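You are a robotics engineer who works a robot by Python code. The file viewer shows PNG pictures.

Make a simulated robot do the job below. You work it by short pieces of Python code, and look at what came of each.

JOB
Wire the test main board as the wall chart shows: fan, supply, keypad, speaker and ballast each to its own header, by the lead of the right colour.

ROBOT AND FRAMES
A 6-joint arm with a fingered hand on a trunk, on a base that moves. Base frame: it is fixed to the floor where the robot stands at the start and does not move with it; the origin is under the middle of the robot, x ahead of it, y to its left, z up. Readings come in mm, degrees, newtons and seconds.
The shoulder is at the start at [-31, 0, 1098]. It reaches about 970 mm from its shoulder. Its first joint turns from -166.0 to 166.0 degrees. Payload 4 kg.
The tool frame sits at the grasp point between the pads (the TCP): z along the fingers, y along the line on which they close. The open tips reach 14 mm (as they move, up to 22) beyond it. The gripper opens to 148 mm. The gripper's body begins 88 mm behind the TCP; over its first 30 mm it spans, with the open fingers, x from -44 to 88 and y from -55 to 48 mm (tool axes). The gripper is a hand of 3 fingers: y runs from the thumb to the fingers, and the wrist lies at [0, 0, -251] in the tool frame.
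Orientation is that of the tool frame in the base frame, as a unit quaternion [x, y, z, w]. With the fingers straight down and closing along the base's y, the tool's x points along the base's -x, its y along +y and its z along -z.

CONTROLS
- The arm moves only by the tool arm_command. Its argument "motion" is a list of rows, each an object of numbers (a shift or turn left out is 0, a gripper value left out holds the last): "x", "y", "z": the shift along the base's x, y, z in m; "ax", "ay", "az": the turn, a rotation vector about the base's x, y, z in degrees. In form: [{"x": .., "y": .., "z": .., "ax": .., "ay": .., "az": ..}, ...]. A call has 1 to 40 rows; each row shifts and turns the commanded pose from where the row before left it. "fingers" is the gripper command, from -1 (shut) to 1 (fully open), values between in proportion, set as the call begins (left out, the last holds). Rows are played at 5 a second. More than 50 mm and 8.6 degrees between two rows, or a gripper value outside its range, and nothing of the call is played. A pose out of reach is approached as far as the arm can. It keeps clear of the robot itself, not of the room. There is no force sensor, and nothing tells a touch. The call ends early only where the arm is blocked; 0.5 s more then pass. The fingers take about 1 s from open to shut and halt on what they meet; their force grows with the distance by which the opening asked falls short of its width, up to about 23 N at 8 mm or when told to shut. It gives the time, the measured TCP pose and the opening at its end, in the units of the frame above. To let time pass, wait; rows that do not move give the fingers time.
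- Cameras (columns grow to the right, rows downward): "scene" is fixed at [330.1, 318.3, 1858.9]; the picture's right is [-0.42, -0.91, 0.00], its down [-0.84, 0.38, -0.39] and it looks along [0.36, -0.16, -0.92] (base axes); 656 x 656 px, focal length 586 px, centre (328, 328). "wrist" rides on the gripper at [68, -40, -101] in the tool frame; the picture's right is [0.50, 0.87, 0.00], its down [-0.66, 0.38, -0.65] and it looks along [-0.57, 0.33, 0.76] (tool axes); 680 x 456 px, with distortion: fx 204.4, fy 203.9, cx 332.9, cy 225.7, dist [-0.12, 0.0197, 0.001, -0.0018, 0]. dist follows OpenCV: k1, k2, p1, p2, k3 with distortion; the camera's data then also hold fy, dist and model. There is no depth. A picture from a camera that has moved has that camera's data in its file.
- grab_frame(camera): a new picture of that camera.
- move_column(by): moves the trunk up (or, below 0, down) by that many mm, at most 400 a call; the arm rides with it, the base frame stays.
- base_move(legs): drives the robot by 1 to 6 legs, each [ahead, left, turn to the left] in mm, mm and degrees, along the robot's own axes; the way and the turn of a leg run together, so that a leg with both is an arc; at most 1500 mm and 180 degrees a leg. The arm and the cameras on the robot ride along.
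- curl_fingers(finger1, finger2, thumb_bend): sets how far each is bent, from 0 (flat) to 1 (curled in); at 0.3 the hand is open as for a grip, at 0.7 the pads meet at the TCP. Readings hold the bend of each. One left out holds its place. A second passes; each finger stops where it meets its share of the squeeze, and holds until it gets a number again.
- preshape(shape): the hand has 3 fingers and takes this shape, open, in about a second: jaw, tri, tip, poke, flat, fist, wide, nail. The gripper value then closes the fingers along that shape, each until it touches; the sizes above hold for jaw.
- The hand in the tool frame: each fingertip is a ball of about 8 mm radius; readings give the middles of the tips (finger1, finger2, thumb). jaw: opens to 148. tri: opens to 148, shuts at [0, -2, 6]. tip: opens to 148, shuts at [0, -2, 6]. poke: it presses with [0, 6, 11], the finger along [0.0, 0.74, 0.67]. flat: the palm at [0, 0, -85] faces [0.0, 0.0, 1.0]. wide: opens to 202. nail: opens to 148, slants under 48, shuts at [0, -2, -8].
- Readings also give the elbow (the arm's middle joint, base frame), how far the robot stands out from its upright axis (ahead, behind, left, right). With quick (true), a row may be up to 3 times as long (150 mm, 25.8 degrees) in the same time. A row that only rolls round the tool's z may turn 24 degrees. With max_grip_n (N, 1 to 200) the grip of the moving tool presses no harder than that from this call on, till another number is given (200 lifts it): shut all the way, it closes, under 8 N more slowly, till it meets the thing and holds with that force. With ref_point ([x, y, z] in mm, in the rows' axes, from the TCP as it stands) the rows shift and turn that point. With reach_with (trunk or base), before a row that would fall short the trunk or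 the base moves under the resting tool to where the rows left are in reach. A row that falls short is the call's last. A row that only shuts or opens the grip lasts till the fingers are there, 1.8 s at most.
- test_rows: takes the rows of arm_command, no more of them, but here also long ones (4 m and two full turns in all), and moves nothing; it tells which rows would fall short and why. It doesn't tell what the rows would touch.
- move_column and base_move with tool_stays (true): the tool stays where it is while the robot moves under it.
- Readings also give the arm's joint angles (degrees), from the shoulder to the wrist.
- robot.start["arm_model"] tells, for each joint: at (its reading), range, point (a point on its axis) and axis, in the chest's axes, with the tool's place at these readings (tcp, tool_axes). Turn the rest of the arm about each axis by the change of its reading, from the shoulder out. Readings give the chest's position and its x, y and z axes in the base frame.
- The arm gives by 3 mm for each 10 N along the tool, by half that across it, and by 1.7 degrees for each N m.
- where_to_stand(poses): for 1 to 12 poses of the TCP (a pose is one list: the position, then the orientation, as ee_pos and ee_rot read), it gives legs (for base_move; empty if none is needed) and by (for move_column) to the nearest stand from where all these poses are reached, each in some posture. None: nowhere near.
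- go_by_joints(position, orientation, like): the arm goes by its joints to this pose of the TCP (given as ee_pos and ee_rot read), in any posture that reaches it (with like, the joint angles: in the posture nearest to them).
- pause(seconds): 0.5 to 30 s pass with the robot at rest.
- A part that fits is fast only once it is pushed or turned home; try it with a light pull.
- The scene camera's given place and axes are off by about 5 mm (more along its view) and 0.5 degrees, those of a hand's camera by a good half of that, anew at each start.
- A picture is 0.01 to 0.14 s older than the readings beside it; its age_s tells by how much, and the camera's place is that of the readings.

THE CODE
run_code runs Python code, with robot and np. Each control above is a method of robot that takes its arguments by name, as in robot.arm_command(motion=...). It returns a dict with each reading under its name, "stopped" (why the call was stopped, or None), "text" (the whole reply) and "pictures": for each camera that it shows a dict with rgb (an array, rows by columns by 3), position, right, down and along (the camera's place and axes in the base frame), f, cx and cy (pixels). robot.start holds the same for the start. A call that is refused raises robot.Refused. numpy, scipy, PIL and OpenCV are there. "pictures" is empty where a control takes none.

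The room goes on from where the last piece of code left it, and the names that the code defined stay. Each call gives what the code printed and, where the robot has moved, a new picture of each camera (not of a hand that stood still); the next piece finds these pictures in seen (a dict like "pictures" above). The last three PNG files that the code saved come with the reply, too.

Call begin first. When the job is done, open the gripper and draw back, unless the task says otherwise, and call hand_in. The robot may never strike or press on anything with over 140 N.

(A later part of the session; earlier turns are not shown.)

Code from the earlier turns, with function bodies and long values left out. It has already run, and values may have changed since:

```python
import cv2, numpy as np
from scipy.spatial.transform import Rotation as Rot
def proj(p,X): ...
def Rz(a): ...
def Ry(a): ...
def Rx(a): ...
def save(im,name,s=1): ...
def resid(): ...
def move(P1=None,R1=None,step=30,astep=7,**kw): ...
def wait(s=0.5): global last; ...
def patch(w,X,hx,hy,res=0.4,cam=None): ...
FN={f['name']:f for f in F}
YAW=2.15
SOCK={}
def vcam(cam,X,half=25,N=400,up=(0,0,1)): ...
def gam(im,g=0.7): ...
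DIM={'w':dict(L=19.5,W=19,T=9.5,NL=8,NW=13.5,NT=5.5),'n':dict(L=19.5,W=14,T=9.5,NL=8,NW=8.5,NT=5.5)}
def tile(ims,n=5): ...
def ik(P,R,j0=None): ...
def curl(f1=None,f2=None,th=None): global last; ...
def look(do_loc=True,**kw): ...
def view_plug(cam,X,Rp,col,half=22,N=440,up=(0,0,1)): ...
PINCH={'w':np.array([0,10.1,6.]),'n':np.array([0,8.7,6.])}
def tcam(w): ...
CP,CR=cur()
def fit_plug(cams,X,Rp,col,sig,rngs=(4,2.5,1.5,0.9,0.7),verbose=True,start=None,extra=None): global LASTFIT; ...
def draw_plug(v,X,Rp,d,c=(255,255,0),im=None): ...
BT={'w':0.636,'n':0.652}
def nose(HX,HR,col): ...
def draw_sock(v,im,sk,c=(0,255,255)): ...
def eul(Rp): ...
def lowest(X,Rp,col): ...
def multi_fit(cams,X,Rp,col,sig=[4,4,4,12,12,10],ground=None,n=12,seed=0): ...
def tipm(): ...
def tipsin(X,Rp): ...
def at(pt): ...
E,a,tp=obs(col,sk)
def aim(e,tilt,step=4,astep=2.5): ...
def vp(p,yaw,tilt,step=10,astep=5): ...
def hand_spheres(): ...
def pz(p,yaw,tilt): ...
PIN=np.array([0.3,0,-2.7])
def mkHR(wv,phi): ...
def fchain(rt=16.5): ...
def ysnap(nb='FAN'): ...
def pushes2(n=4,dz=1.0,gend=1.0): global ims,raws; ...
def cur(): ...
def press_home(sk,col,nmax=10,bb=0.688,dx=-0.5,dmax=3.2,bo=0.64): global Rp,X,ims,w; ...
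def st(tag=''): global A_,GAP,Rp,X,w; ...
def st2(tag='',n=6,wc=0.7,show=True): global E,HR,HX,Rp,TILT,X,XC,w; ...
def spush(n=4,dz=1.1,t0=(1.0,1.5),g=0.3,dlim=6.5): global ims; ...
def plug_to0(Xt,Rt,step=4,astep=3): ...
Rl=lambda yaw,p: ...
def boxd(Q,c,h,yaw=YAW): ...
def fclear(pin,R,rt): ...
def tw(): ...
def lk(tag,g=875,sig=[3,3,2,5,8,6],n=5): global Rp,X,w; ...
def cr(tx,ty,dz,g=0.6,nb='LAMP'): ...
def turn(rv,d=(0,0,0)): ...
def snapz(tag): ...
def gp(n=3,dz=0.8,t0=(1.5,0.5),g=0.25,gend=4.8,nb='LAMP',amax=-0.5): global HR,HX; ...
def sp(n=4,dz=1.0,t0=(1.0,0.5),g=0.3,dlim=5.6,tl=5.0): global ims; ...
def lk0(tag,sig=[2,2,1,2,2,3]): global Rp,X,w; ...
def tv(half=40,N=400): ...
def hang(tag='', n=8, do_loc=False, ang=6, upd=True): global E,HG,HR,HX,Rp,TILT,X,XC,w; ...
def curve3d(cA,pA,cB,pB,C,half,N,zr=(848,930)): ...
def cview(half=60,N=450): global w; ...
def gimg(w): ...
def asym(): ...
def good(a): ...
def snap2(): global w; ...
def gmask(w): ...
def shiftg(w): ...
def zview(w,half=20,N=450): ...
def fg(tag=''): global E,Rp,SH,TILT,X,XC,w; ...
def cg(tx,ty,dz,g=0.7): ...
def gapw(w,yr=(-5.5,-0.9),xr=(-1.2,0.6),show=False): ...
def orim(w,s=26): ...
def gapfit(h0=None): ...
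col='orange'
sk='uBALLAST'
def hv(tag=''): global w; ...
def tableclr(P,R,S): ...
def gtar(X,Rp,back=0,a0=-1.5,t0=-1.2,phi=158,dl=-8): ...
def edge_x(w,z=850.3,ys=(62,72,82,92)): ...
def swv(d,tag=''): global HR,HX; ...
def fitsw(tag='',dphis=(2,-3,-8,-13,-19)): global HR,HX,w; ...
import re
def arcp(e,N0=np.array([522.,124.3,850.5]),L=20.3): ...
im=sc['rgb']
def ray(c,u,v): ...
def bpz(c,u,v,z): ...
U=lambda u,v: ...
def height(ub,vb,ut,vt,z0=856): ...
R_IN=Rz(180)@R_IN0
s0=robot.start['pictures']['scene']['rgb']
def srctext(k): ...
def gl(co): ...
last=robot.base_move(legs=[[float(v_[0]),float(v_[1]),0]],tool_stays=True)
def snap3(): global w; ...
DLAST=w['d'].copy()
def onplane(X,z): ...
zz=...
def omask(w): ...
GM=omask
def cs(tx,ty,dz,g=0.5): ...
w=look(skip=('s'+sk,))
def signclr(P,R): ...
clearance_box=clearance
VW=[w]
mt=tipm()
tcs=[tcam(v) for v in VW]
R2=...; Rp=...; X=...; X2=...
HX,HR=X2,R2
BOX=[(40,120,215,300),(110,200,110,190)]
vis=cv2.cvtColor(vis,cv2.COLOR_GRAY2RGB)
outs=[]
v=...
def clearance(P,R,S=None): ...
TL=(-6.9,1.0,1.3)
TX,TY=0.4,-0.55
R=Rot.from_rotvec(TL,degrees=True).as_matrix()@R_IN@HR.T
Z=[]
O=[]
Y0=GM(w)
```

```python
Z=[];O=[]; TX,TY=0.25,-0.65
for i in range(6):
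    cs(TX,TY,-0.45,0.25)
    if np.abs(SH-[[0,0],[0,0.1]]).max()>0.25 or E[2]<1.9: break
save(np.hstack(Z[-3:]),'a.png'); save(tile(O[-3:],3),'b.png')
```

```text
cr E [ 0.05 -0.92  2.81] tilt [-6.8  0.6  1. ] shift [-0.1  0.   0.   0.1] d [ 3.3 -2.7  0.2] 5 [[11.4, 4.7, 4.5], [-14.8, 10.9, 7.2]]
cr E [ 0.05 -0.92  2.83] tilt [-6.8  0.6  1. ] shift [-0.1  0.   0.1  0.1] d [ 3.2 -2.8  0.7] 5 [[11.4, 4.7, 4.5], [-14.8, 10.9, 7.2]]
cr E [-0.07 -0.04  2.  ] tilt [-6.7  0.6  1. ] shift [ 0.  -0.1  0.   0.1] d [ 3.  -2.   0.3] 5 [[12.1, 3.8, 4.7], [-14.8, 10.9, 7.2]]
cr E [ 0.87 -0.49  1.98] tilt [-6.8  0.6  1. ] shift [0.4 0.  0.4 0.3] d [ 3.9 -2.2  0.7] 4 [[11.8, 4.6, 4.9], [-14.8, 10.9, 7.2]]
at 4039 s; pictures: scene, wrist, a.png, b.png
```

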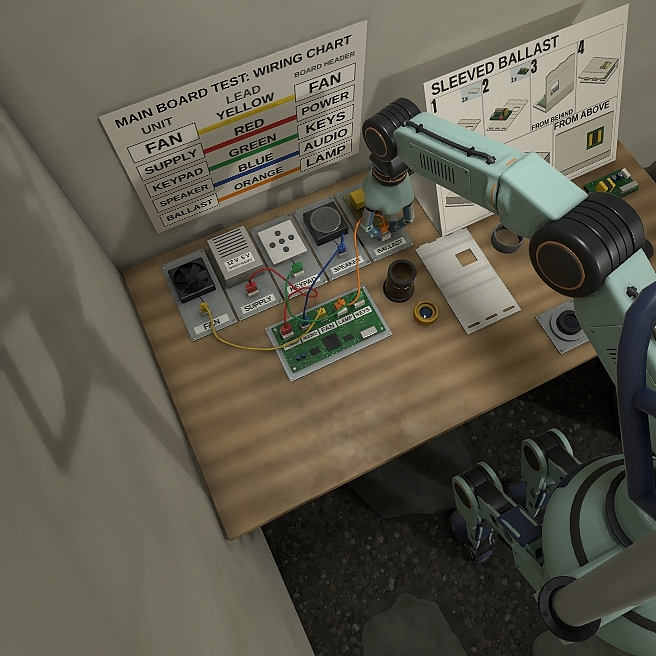

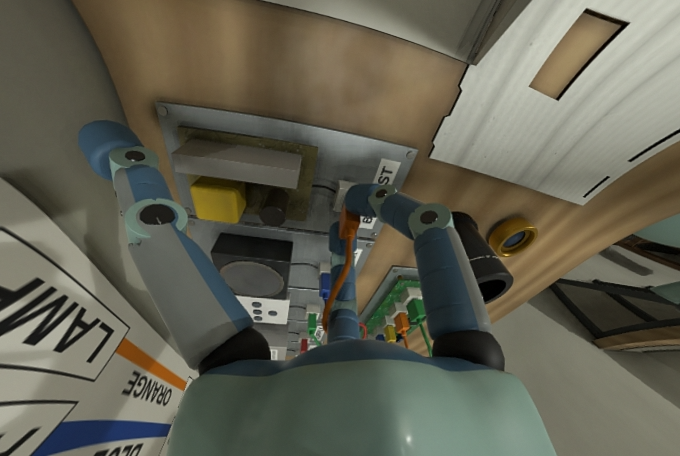

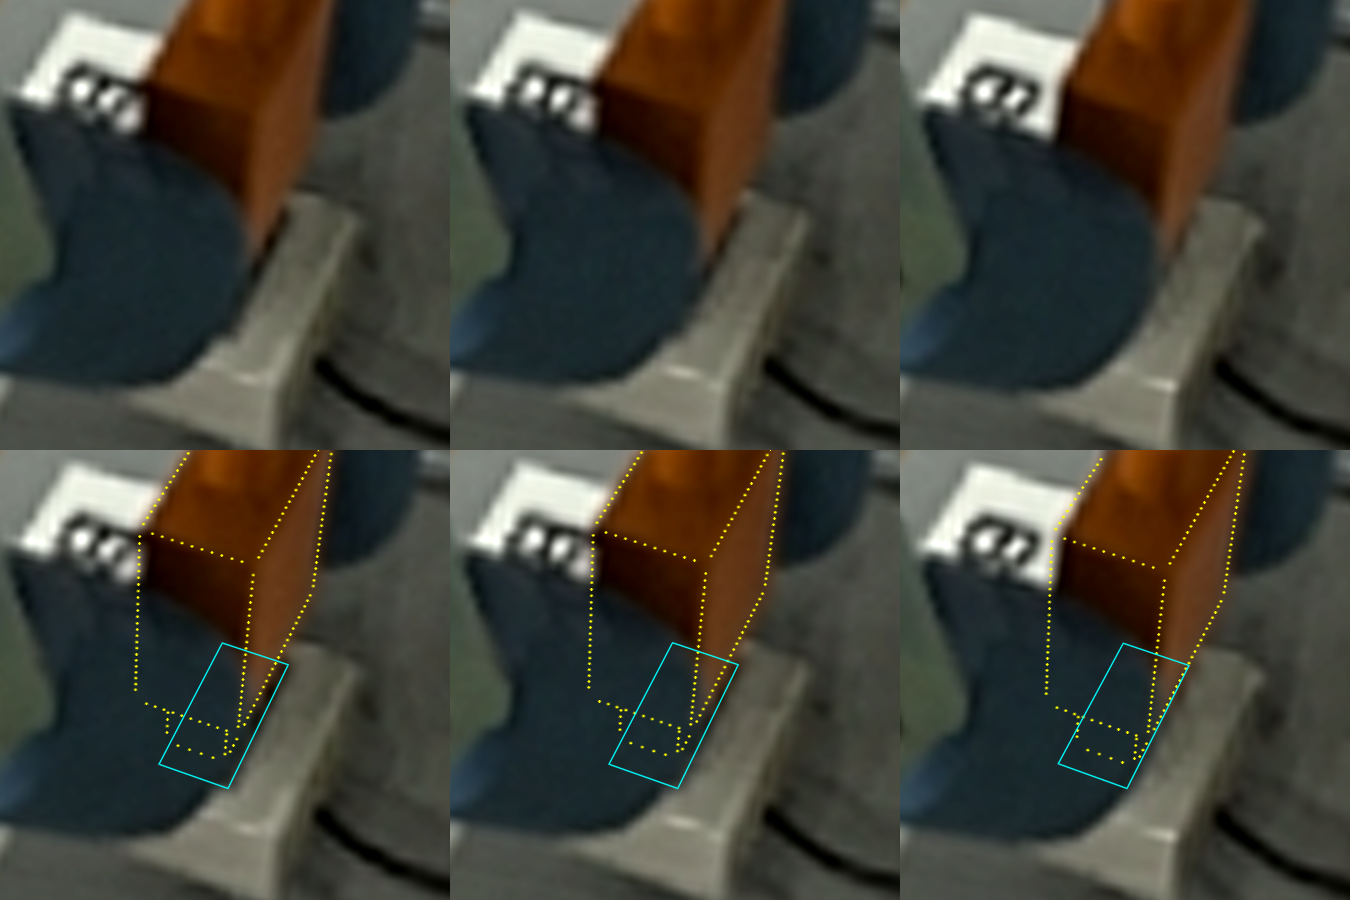

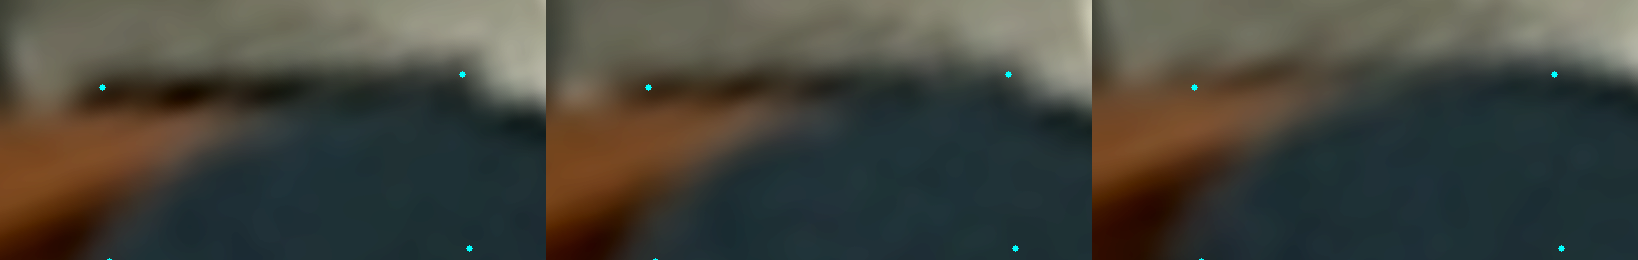

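```python
Z=[];O=[]; TX,TY=0.2,-0.5
for i in range(6):
    cs(TX,TY,-0.33,0.3)
    if np.abs(SH).max()>0.7 or E[2]<1.25: break
save(np.hstack(Z[-3:]),'a.png')
```

```text
cr E [ 0.77 -0.49  1.91] tilt [-6.8  0.5  1. ] shift [0.5 0.  0.4 0.3] d [ 4.  -2.2  1. ] 5 [[11.8, 4.6, 4.9], [-14.8, 10.9, 7.2]]
cr E [ 0.64 -0.5   1.19] tilt [-6.8  0.5  1. ] shift [ 0.3 -0.2  0.3  0.2] d [ 4.  -2.2  0.6] 5 [[11.8, 4.6, 4.9], [-14.8, 10.9, 7.2]]
at 4041 s; pictures: scene, wrist, a.png
```

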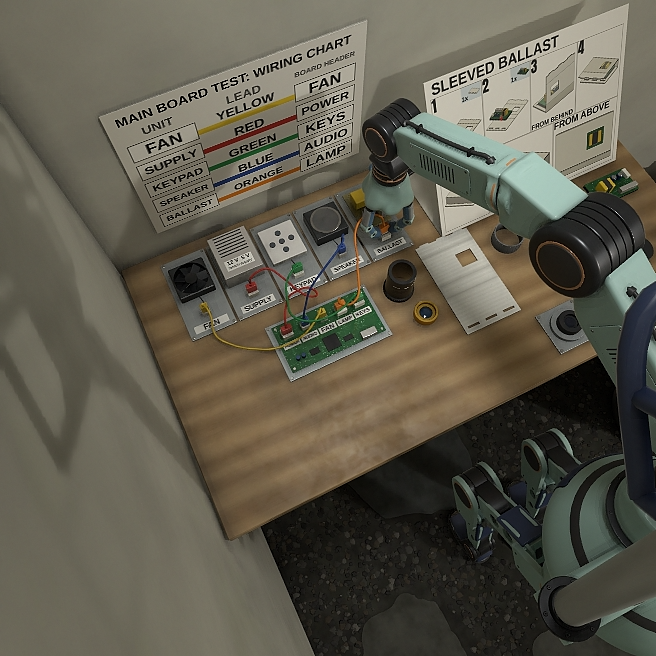

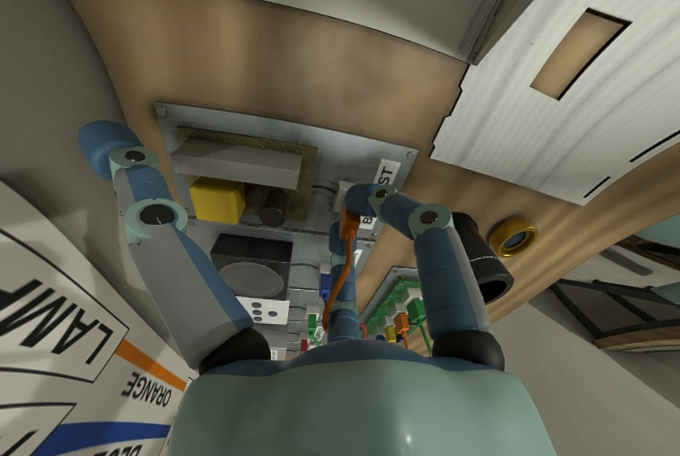

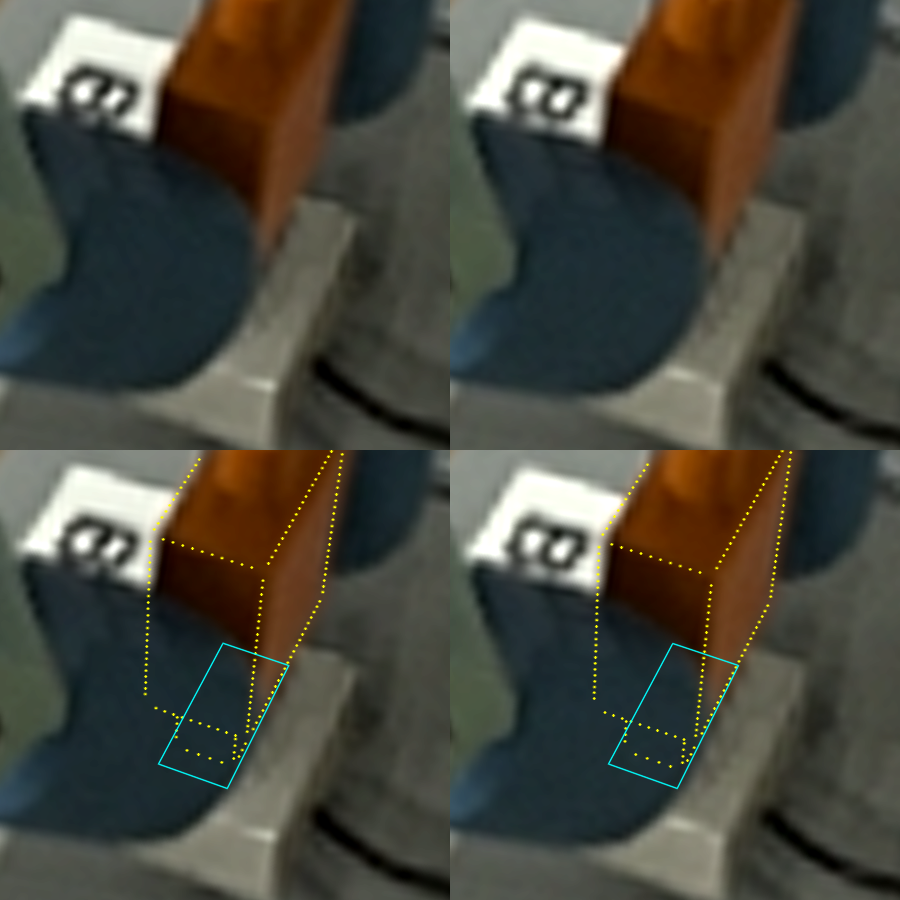

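```python
Xs,Rs=at(HX),w['TR']@HR
curl(0.625,0.629); wait(); w=look(skip=('s'+sk,)); print(last['fingertips'],last['bend'])
def standfit(X0,R0,n=16,sx=1.0,sa=4,show=True):
    global X,Rp
    rs=np.random.RandomState(0); res=[]
    for i in range(n):
        R1=Rot.from_rotvec(rs.randn(3)*sa*(i>0),degrees=True).as_matrix()@R0; N0=X0+R0[:,0]*17.68+rs.randn(3)*[0.3,0.3,sx]*(i>0); X1=N0-R1[:,0]*17.68
        X2,R2=fit_plug(w['cam'],X1,R1,col,[3,3,3,8,8,8],rngs=(2.5,1.5,1.0,0.7),verbose=False,extra=lambda X,R:[((Rz(-YAW)@(X+R[:,0]*17.68-SOCK[sk]))[1]+0.5)/0.4]); res.append((LASTFIT['inl'],X2,R2))
    res.sort(key=lambda r:-r[0])
    for n_,X,Rp in res[:3 if show else 1][::-1]: print('  ',n_,'nose',(Rz(-YAW)@(X+Rp[:,0]*17.68-SOCK[sk])).round(1),'tilt',Rot.from_matrix(Rp@R_IN.T).as_rotvec(degrees=True).round(1),'tips',tipsin(X,Rp))
    v=vcam(w['cam'],SOCK[sk]+[0,0,16],28,520); v['rgb']=gam(v['rgb'],0.65); a_=v['rgb'].copy(); o_=draw_plug(v,X,Rp,DIM['w']); draw_sock(v,o_,sk); return np.vstack([a_,o_])
save(standfit(Xs,Rs),'a.png')
```

```text
loc [ 4.04 -2.16  0.21  0.01 -0.19  0.06] inl 5 / 7 med 0.27
[[19.8, 11.9, 5.7], [-18.7, 11.9, 5.7], [0.3, -118.0, -19.1]] [0.62, 0.62, 0.14]
   0 nose [ 0.8 -0.5  2.6] tilt [-3.  -0.1  0.5] tips [[5.0, -17.8, -10.2], [3.9, 18.7, 1.9]]
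   0 nose [ 0.6 -0.5  1.2] tilt [-6.7  0.5  1. ] tips [[4.9, -18.7, -10.4], [1.2, 17.5, 2.0]]
   1 nose [ 0.1 -0.5  2.3] tilt [-6.7  2.3 -2.8] tips [[6.3, -19.2, -9.1], [2.3, 17.8, 0.9]]
at 4042 s; pictures: scene, wrist, a.png
```

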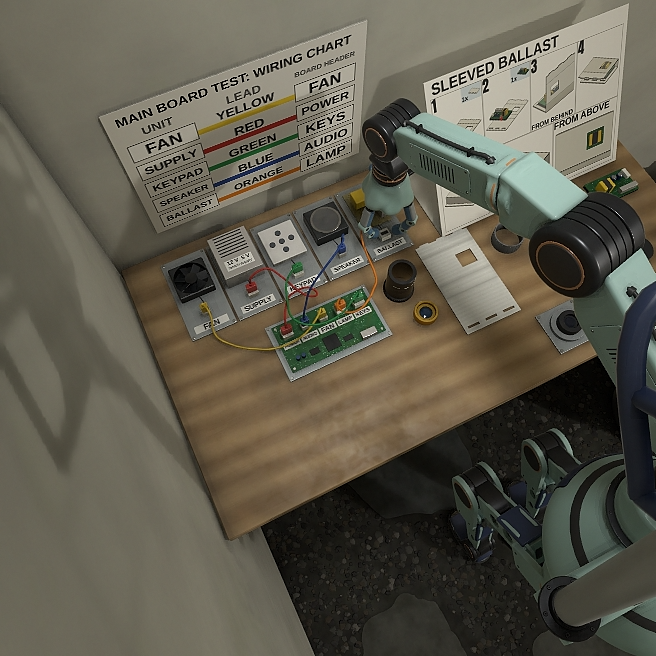

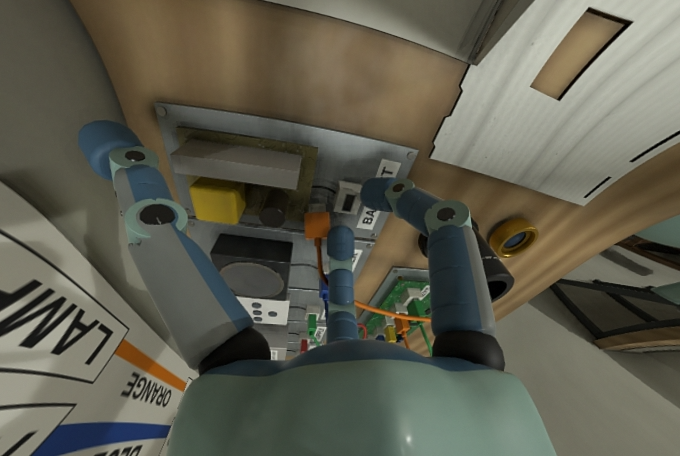

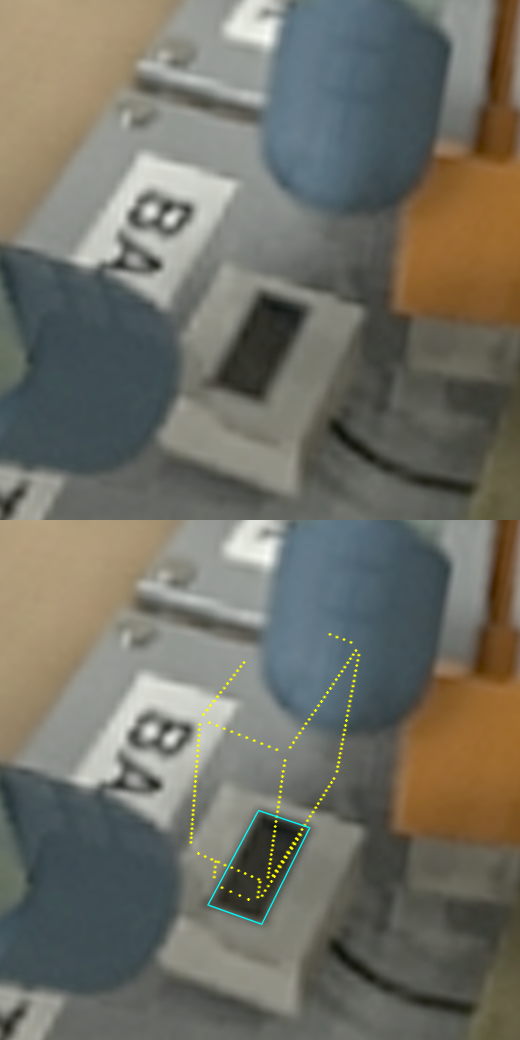

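```python
PP=np.array([0,7.4,5.9]); cams=[w['cam']]; Wv=[]
p0=at(PP); move(CP+[0,4,25],step=5); wait(); w=look(verbose=False); cams.append(w['cam']); Wv.append(w['rgb'])
for a in [((835,-15,935),352,3),((815,-10,950),360,8)]:
    vp(*a,step=8,astep=4); wait(); w=look(); cams.append(w['cam']); Wv.append(w['rgb'])
R0=np.stack([[0,-1,0],[1,0,0],[0,0,1]],1).astype(float)
d_=ray(cams[0],(318,224))[0]; o_=cams[0]['position']; X0=o_+d_*(862-o_[2])/d_[2]-[0,0,4.8]; print(X0.round(1))
X,Rp=multi_fit(cams,X0,Rz(-15)@R0,col,sig=[5,5,5,12,12,12],n=16); print(Rp.round(2))
save(np.hstack([np.vstack([view_plug(c,X,Rp,col,35,330) for c in cams[::2]]),np.vstack([view_plug(c,X,Rp,col,35,330) for c in cams[1::2]])]),'a.png')
s=robot.grab_frame(camera='scene')['pictures']['scene']; save(gam(vcam(s,[800,40,890],120,700,(1,0,0))['rgb'],0.8),'b.png')
```

```text
loc [ 3.61 -0.81  0.77  0.17 -0.03  0.  ] inl 6 / 9 med 0.24
loc [ 2.74 -1.42  0.54  0.2   0.03  0.05] inl 7 / 9 med 0.17
[864.5  -6.1 857.2]
multi [866.9  -9.6 863. ] [-81.7  -8.4   9.5] (62, 86) lowest 855.4
[[ 0.14  0.97 -0.18]
 [-0.98  0.17  0.12]
 [ 0.15  0.16  0.98]]
at 4048 s; pictures: scene, wrist, a.png, b.png
```

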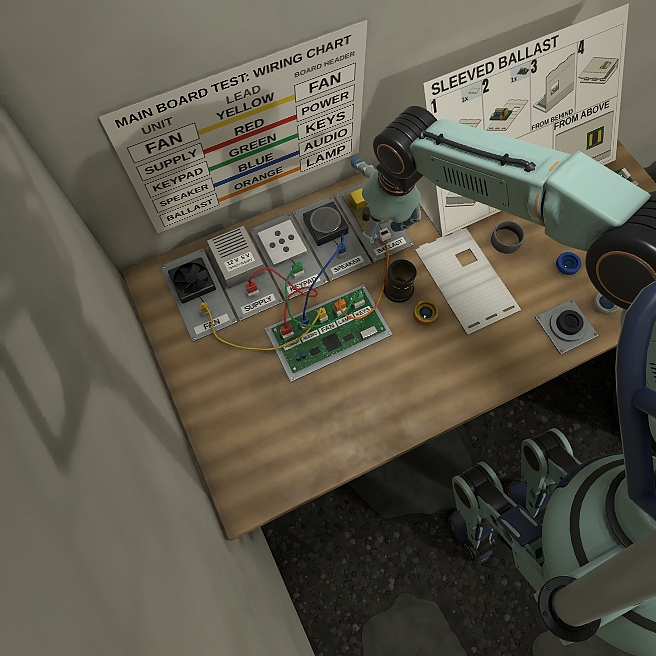

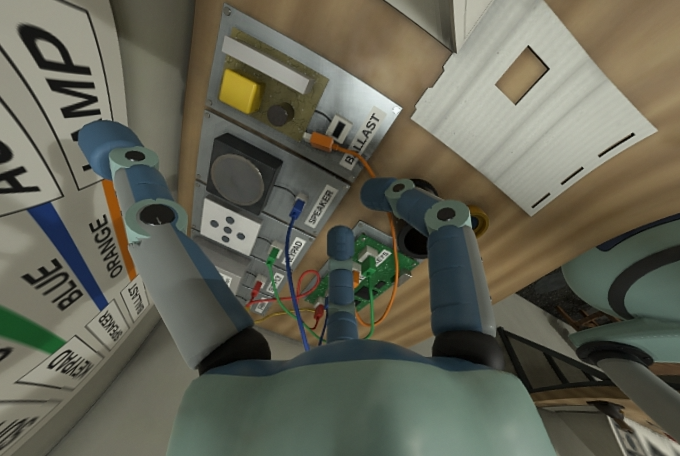

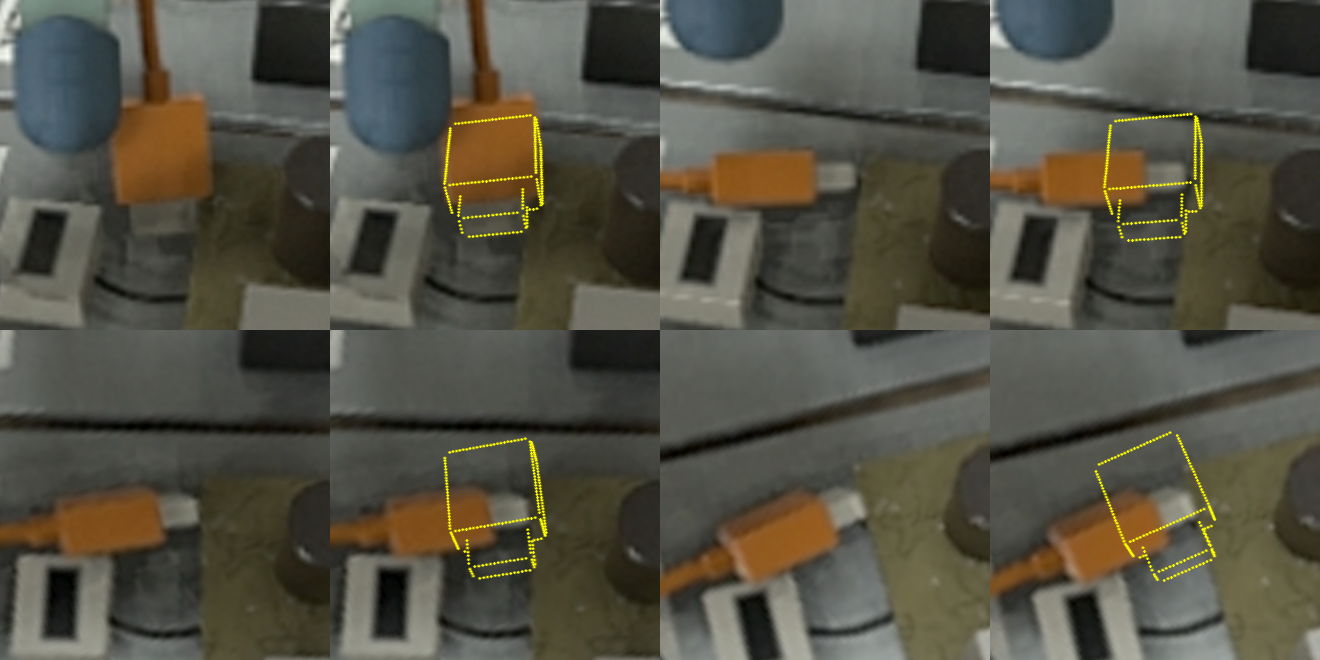

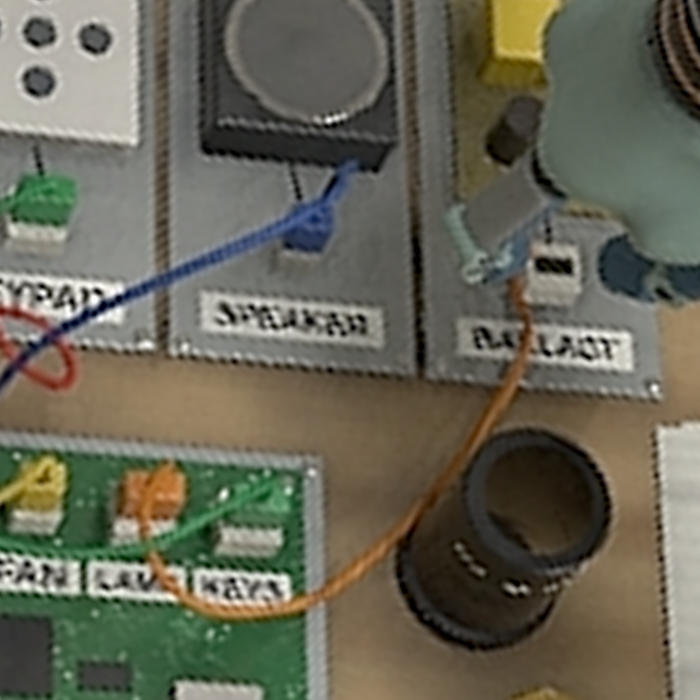

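```python
best=None
for rl in (90,70,50,110):
    R0=Rz(0)@Rx(rl); X2,R2=multi_fit(cams[1:],np.array([853.,-15,862]),R0,col,sig=[5,5,5,12,12,12],n=8)
    X2,R2=fit_plug(cams[1:],X2,R2,col,[3,3,3,5,5,5],rngs=(1.0,0.7),verbose=False); print(LASTFIT['inl'],LASTFIT['n'])
    if best is None or LASTFIT['inl']>best[0]: best=(LASTFIT['inl'],X2,R2)
_,X,Rp=best; print(X.round(1),Rp.round(2),lowest(X,Rp,col))
save(np.vstack([view_plug(c,X,Rp,col,30,400) for c in cams[1:]]),'a.png')
print(BT,PINCH)
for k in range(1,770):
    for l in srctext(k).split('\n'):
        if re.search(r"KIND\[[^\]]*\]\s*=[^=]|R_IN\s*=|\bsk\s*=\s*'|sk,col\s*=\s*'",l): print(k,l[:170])
```

```text
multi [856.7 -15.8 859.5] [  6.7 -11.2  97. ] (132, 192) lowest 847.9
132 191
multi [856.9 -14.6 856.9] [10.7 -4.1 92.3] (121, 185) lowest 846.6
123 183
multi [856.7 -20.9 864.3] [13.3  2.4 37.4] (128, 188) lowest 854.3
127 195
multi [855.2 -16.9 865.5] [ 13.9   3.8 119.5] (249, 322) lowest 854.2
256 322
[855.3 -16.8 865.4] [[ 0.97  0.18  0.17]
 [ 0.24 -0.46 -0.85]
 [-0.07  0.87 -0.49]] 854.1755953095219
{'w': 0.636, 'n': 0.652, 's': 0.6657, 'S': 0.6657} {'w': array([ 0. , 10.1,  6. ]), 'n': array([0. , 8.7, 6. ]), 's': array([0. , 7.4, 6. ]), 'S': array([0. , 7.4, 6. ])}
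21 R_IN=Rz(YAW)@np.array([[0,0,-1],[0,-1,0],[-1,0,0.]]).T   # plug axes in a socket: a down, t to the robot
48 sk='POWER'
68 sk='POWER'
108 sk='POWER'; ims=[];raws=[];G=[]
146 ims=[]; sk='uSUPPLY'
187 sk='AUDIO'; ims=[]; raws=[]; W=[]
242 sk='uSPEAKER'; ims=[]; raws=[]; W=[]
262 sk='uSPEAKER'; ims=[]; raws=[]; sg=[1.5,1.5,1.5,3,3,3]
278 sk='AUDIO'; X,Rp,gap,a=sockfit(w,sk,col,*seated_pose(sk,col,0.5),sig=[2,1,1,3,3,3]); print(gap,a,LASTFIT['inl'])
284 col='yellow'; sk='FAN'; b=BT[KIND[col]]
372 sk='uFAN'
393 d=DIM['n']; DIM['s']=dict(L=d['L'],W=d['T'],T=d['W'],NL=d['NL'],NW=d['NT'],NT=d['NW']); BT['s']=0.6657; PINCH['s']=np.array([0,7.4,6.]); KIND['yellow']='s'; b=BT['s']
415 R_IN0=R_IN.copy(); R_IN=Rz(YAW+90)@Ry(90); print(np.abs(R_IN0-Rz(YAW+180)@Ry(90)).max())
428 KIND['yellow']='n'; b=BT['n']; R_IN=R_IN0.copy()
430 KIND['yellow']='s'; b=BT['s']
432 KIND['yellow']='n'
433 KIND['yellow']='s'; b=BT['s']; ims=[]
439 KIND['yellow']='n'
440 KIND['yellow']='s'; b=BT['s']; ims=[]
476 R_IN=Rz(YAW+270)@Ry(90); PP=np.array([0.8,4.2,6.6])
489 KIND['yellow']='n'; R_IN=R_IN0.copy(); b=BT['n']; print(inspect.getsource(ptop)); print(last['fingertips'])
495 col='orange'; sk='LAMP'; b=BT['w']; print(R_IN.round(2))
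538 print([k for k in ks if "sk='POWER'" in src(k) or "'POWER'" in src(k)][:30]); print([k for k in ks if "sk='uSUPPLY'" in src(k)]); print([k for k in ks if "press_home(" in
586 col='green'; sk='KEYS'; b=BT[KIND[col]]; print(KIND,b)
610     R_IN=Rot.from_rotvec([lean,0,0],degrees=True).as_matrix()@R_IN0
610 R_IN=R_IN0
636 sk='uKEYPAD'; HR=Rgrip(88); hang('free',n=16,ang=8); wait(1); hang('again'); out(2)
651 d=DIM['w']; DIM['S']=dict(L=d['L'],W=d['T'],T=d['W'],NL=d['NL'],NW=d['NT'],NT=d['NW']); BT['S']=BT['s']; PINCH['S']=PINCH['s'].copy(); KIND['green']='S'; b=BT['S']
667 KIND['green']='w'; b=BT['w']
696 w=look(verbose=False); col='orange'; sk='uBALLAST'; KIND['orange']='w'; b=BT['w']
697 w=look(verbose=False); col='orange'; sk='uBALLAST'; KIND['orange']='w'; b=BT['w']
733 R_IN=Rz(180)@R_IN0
at 4048 s; pictures: a.png
```

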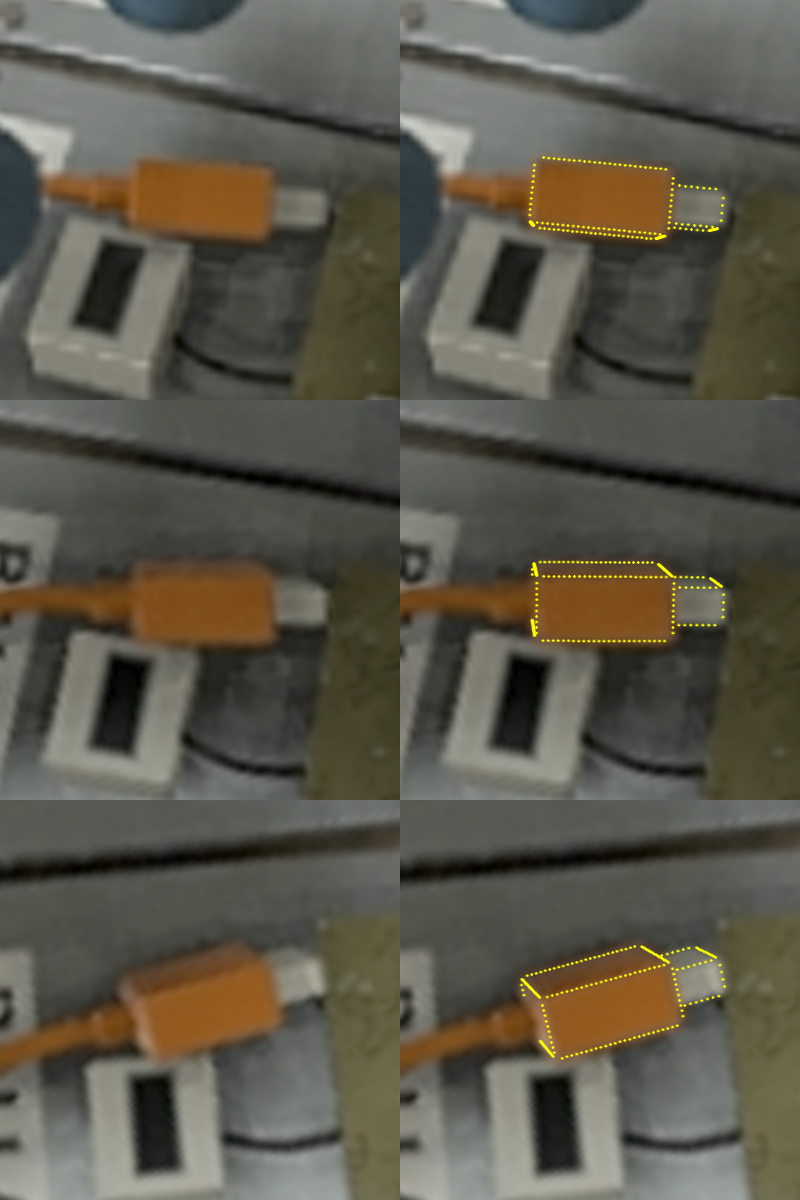

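```python
def omap(c):
    f=c['rgb'].astype(np.float32); return cv2.GaussianBlur(np.clip((f[...,0]-f[...,2])/(f.sum(2)+30)-0.2,0,1),(0,0),0.7)
def cordfind(cs_,xs,yr,zr):
    ms=[omap(c) for c in cs_]; o=[]
    for x in xs:
        Y_,Z_=np.meshgrid(np.arange(*yr,0.5),np.arange(*zr,0.5)); Pq=np.c_[np.full(Y_.size,x),Y_.ravel(),Z_.ravel()]; sc_=np.ones(len(Pq))
        for c,m in zip(cs_,ms):
            uv=proj(c,Pq).astype(np.float32); sc_*=cv2.remap(m,uv[:,0].reshape(Y_.shape),uv[:,1].reshape(Y_.shape),cv2.INTER_LINEAR).ravel()+0.003
        k=sc_>0.6*sc_.max(); o.append(np.average(Pq[k],0,sc_[k]))
    return np.array(o)
cams2=[w['cam']]
for a in [((800,20,945),345,12),((815,-22,925),365,10),((818,-23,895),365,10)]:
    P_,R_=pz(*a); print({k:round(v) for k,v in clearance(P_,R_).items() if v<40},ik(P_,R_)[0].round(0)); vp(*a,step=8,astep=4); wait(); w=look(); cams2.append(w['cam'])
X,Rp=fit_plug(cams2,X,Rp,col,[3,3,3,5,5,5],rngs=(2,1.0,0.7)); print(X.round(1),eul(Rp))
print(cordfind(cams2[:3],(835,830,825,820,815,805),(-40,0),(853,885)).round(1))
save(np.vstack([view_plug(c,X,Rp,col,45,400) for c in cams2[1:]]),'a.png')
```

```text
{'tube': 27} [ -24.   27.    0.   79.  -14.   55. -133.]
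loc [ 2.57  0.2   1.17  0.31 -0.1  -0.07] inl 7 / 10 med 0.35
{'tube': 33} [ -18.   28.    0.   80.   -7.   52. -163.]
loc [ 3.21 -1.83  0.41  0.19 -0.05  0.08] inl 7 / 10 med 0.15
{'tube': 22, 'sign': 38} [ -17.   31.    0.   81.   -7.   49. -163.]
loc [ 1.63 -0.5  -0.36  0.13 -0.08  0.09] inl 10 / 13 med 0.27
plug fit [ 0.11 -1.01  0.08  1.29  0.35 -0.97] n 393 inl 320 med px 0.19
[855.2 -16.4 864.5] [ 14.7   4.7 121. ]
[[835.  -21.  864.8]
 [830.  -22.4 865.1]
 [825.  -23.9 865.2]
 [820.  -24.4 865.8]
 [815.  -24.2 867.6]
 [805.  -18.5 855.5]]
at 4054 s; pictures: scene, wrist, a.png
```

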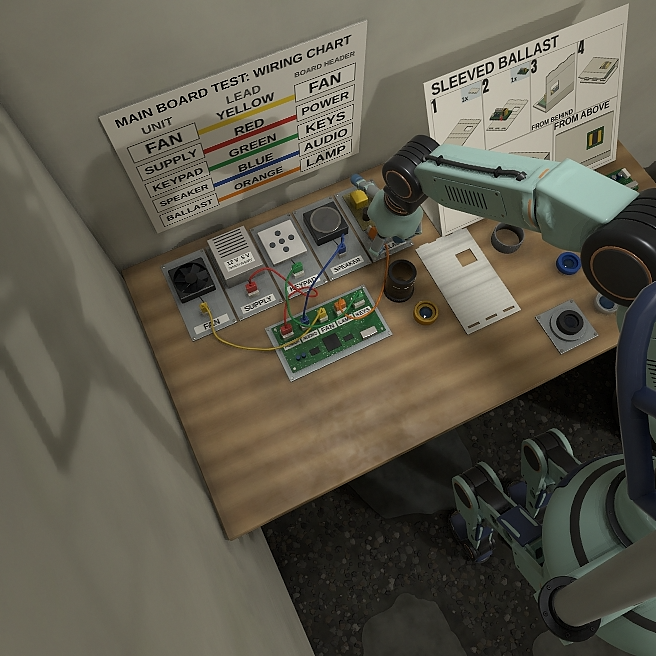

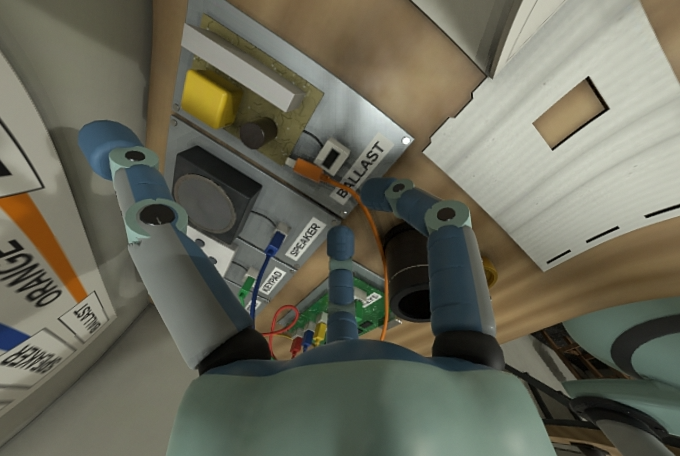

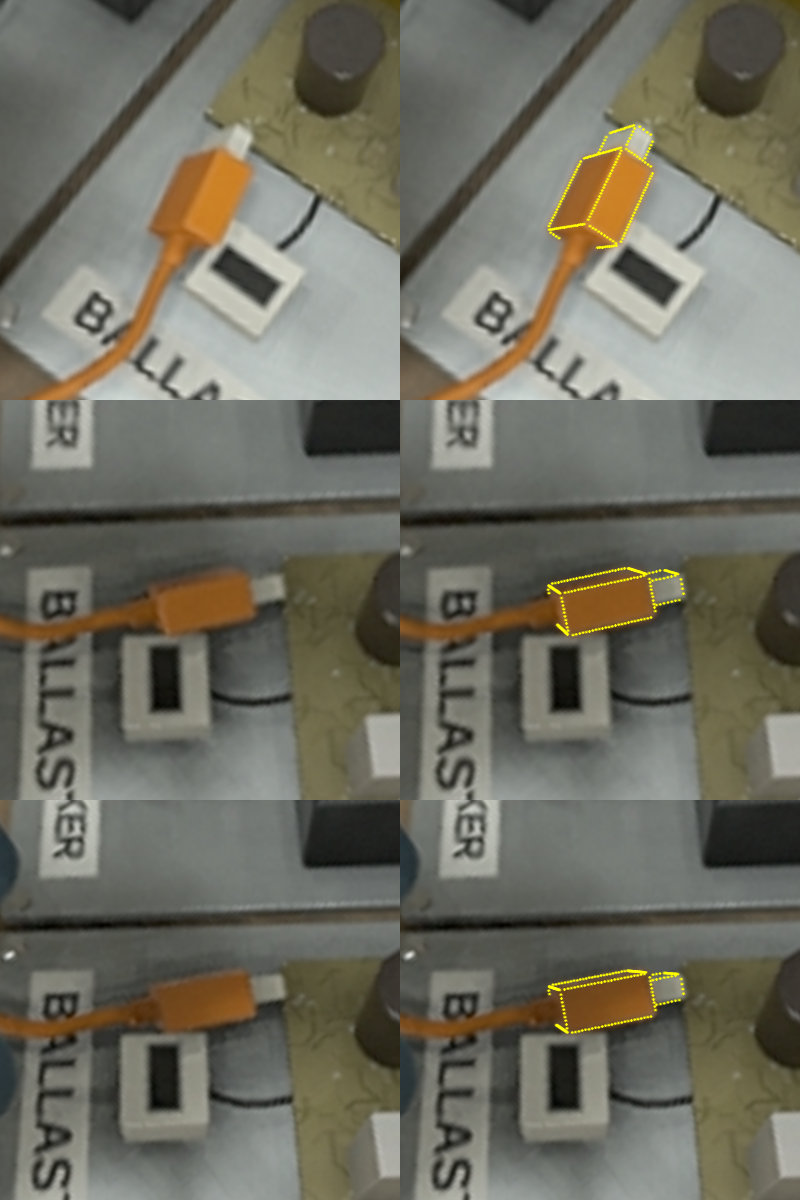

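```python
PP=np.array([0,4.8,6.2]); Wv=[]
def cv3(c=(848,-30,866),half=45,N=450):
    global w
    w=look(verbose=False,skip=('s'+sk,)); v=vcam(w['cam'],np.array(c,float),half,N,(1,0,0)); v['rgb']=gam(v['rgb'],0.8); Wv.append(v['rgb']); print(at(PP).round(1),last['fingertips'][:2],w['nf'],w['d'][:3].round(1)); return v
curl(0.645,0.645,0.5)
P_,R_=pz((823,-24,865.5),367,8); print({k:round(v) for k,v in clearance(P_,R_).items() if v<40},last['fingertips'])
vp((823,-24,878),367,8,step=5); wait(); cv3()
vp((823,-24,865.5),367,8,step=4); wait(); cv3()
curl(0.691,0.691); wait(); cv3()
vp((823,-23,883),367,8,step=3); wait(); cv3()
save(tile(Wv,2),'a.png')
```

```text
{'tube': 20, 'sign': 31} [[18.0, 10.1, 6.2], [-17.3, 9.9, 6.0], [0.3, -61.5, 9.1]]
[825.6 -26.  878.1] [[18.0, 10.1, 6.2], [-17.3, 9.9, 6.0]] 7 [ 4.2 -2.5 -0.3]
[823.1 -23.  867.7] [[18.0, 10.1, 6.2], [-17.3, 9.9, 6.0]] 11 [ 4.4 -1.5  2. ]
[822.6 -23.1 866.5] [[9.3, 5.3, 6.5], [-9.0, 5.5, 6.4]] 9 [ 3.8 -1.6  0.7]
[822.1 -22.7 883.5] [[9.3, 5.3, 6.5], [-9.0, 5.5, 6.4]] 6 [ 3.  -1.3  1.2]
at 4064 s; pictures: scene, wrist, a.png
```

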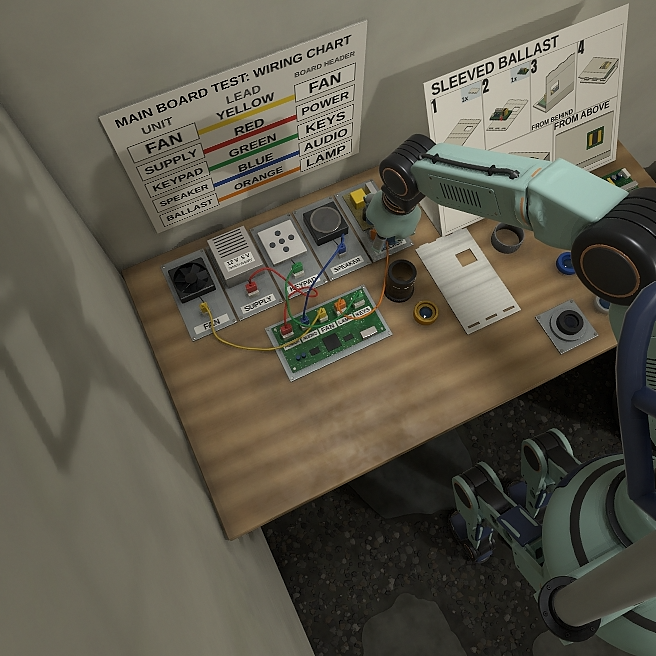

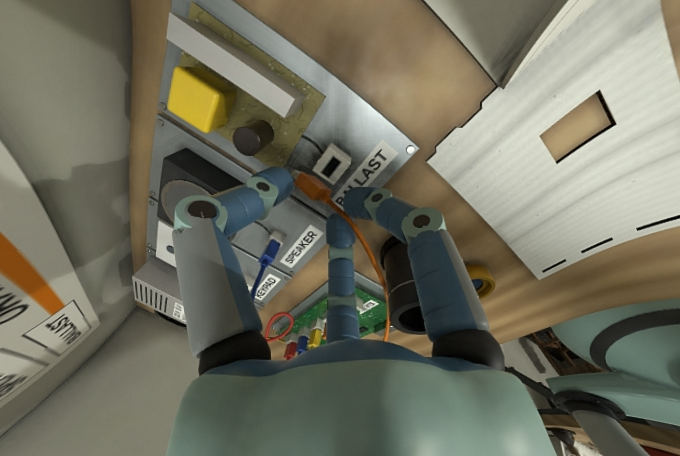

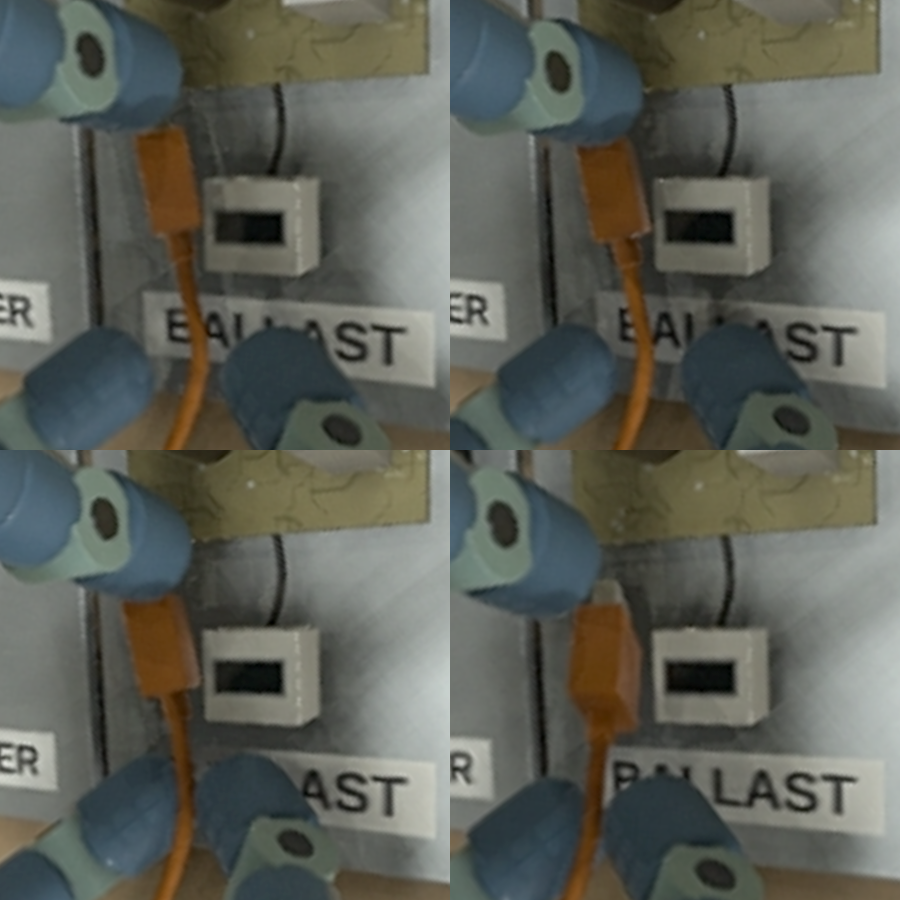

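```python
Wv=[]
vp((823,-23,897),367,8,step=3); wait(); cv3((845,-25,875))
best=None
for rl in (90,110,130,70):
  for pt_ in (20,40):
    R0=Rz(0)@Ry(pt_)@Rx(rl); X0=at(PP)+R0[:,0]*31
    X2,R2=multi_fit(w['cam'],X0,R0,col,sig=[4,4,4,12,12,12],n=4); X2,R2=fit_plug(w['cam'],X2,R2,col,[3,3,3,5,5,5],rngs=(1.0,0.7),verbose=False)
    if best is None or LASTFIT['inl']>best[0]: best=(LASTFIT['inl'],X2,R2)
_,X,Rp=best; print(best[0],X.round(1),eul(Rp),lowest(X,Rp,col))
save(np.hstack([Wv[0],view_plug(w['cam'],X,Rp,col,35,450)]),'a.png')
s=robot.grab_frame(camera='scene')['pictures']['scene']
save(np.hstack([cv2.resize(gam(i_,0.7)[245:335,370:450],None,fx=6,fy=6,interpolation=cv2.INTER_CUBIC) for i_ in (s0,im,s['rgb'])]),'b.png')
```

```text
[823.3 -22.  895.9] [[9.3, 5.3, 6.5], [-9.0, 5.5, 6.4]] 8 [ 3.3 -0.4  0.1]
multi [848.7 -24.4 883.1] [19.  31.4 98.5] (33, 51) lowest 868.1
multi [841.9 -21.3 873.8] [ 4.8 57.4 92.5] (102, 118) lowest 855.4
multi [850.4 -25.5 885. ] [ -8.   31.6 101.1] (42, 57) lowest 869.9
multi [841.9 -21.3 873.9] [ 4.9 57.4 92.6] (101, 118) lowest 855.4
multi [850.2 -26.9 882.7] [-17.6  30.4 127.8] (32, 45) lowest 867.9
multi [845.7 -23.5 878.2] [-11.4  36.6 139.6] (54, 63) lowest 862.6
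multi [849.8 -23.8 885.3] [16.8 27.3 84.7] (28, 35) lowest 871.3
multi [841.9 -21.3 873.8] [ 4.7 57.4 92.3] (102, 117) lowest 855.4
102 [841.9 -21.2 873.6] [ 4.8 57.5 92.5] 855.1923178051507
at 4065 s; pictures: scene, wrist, a.png, b.png
```

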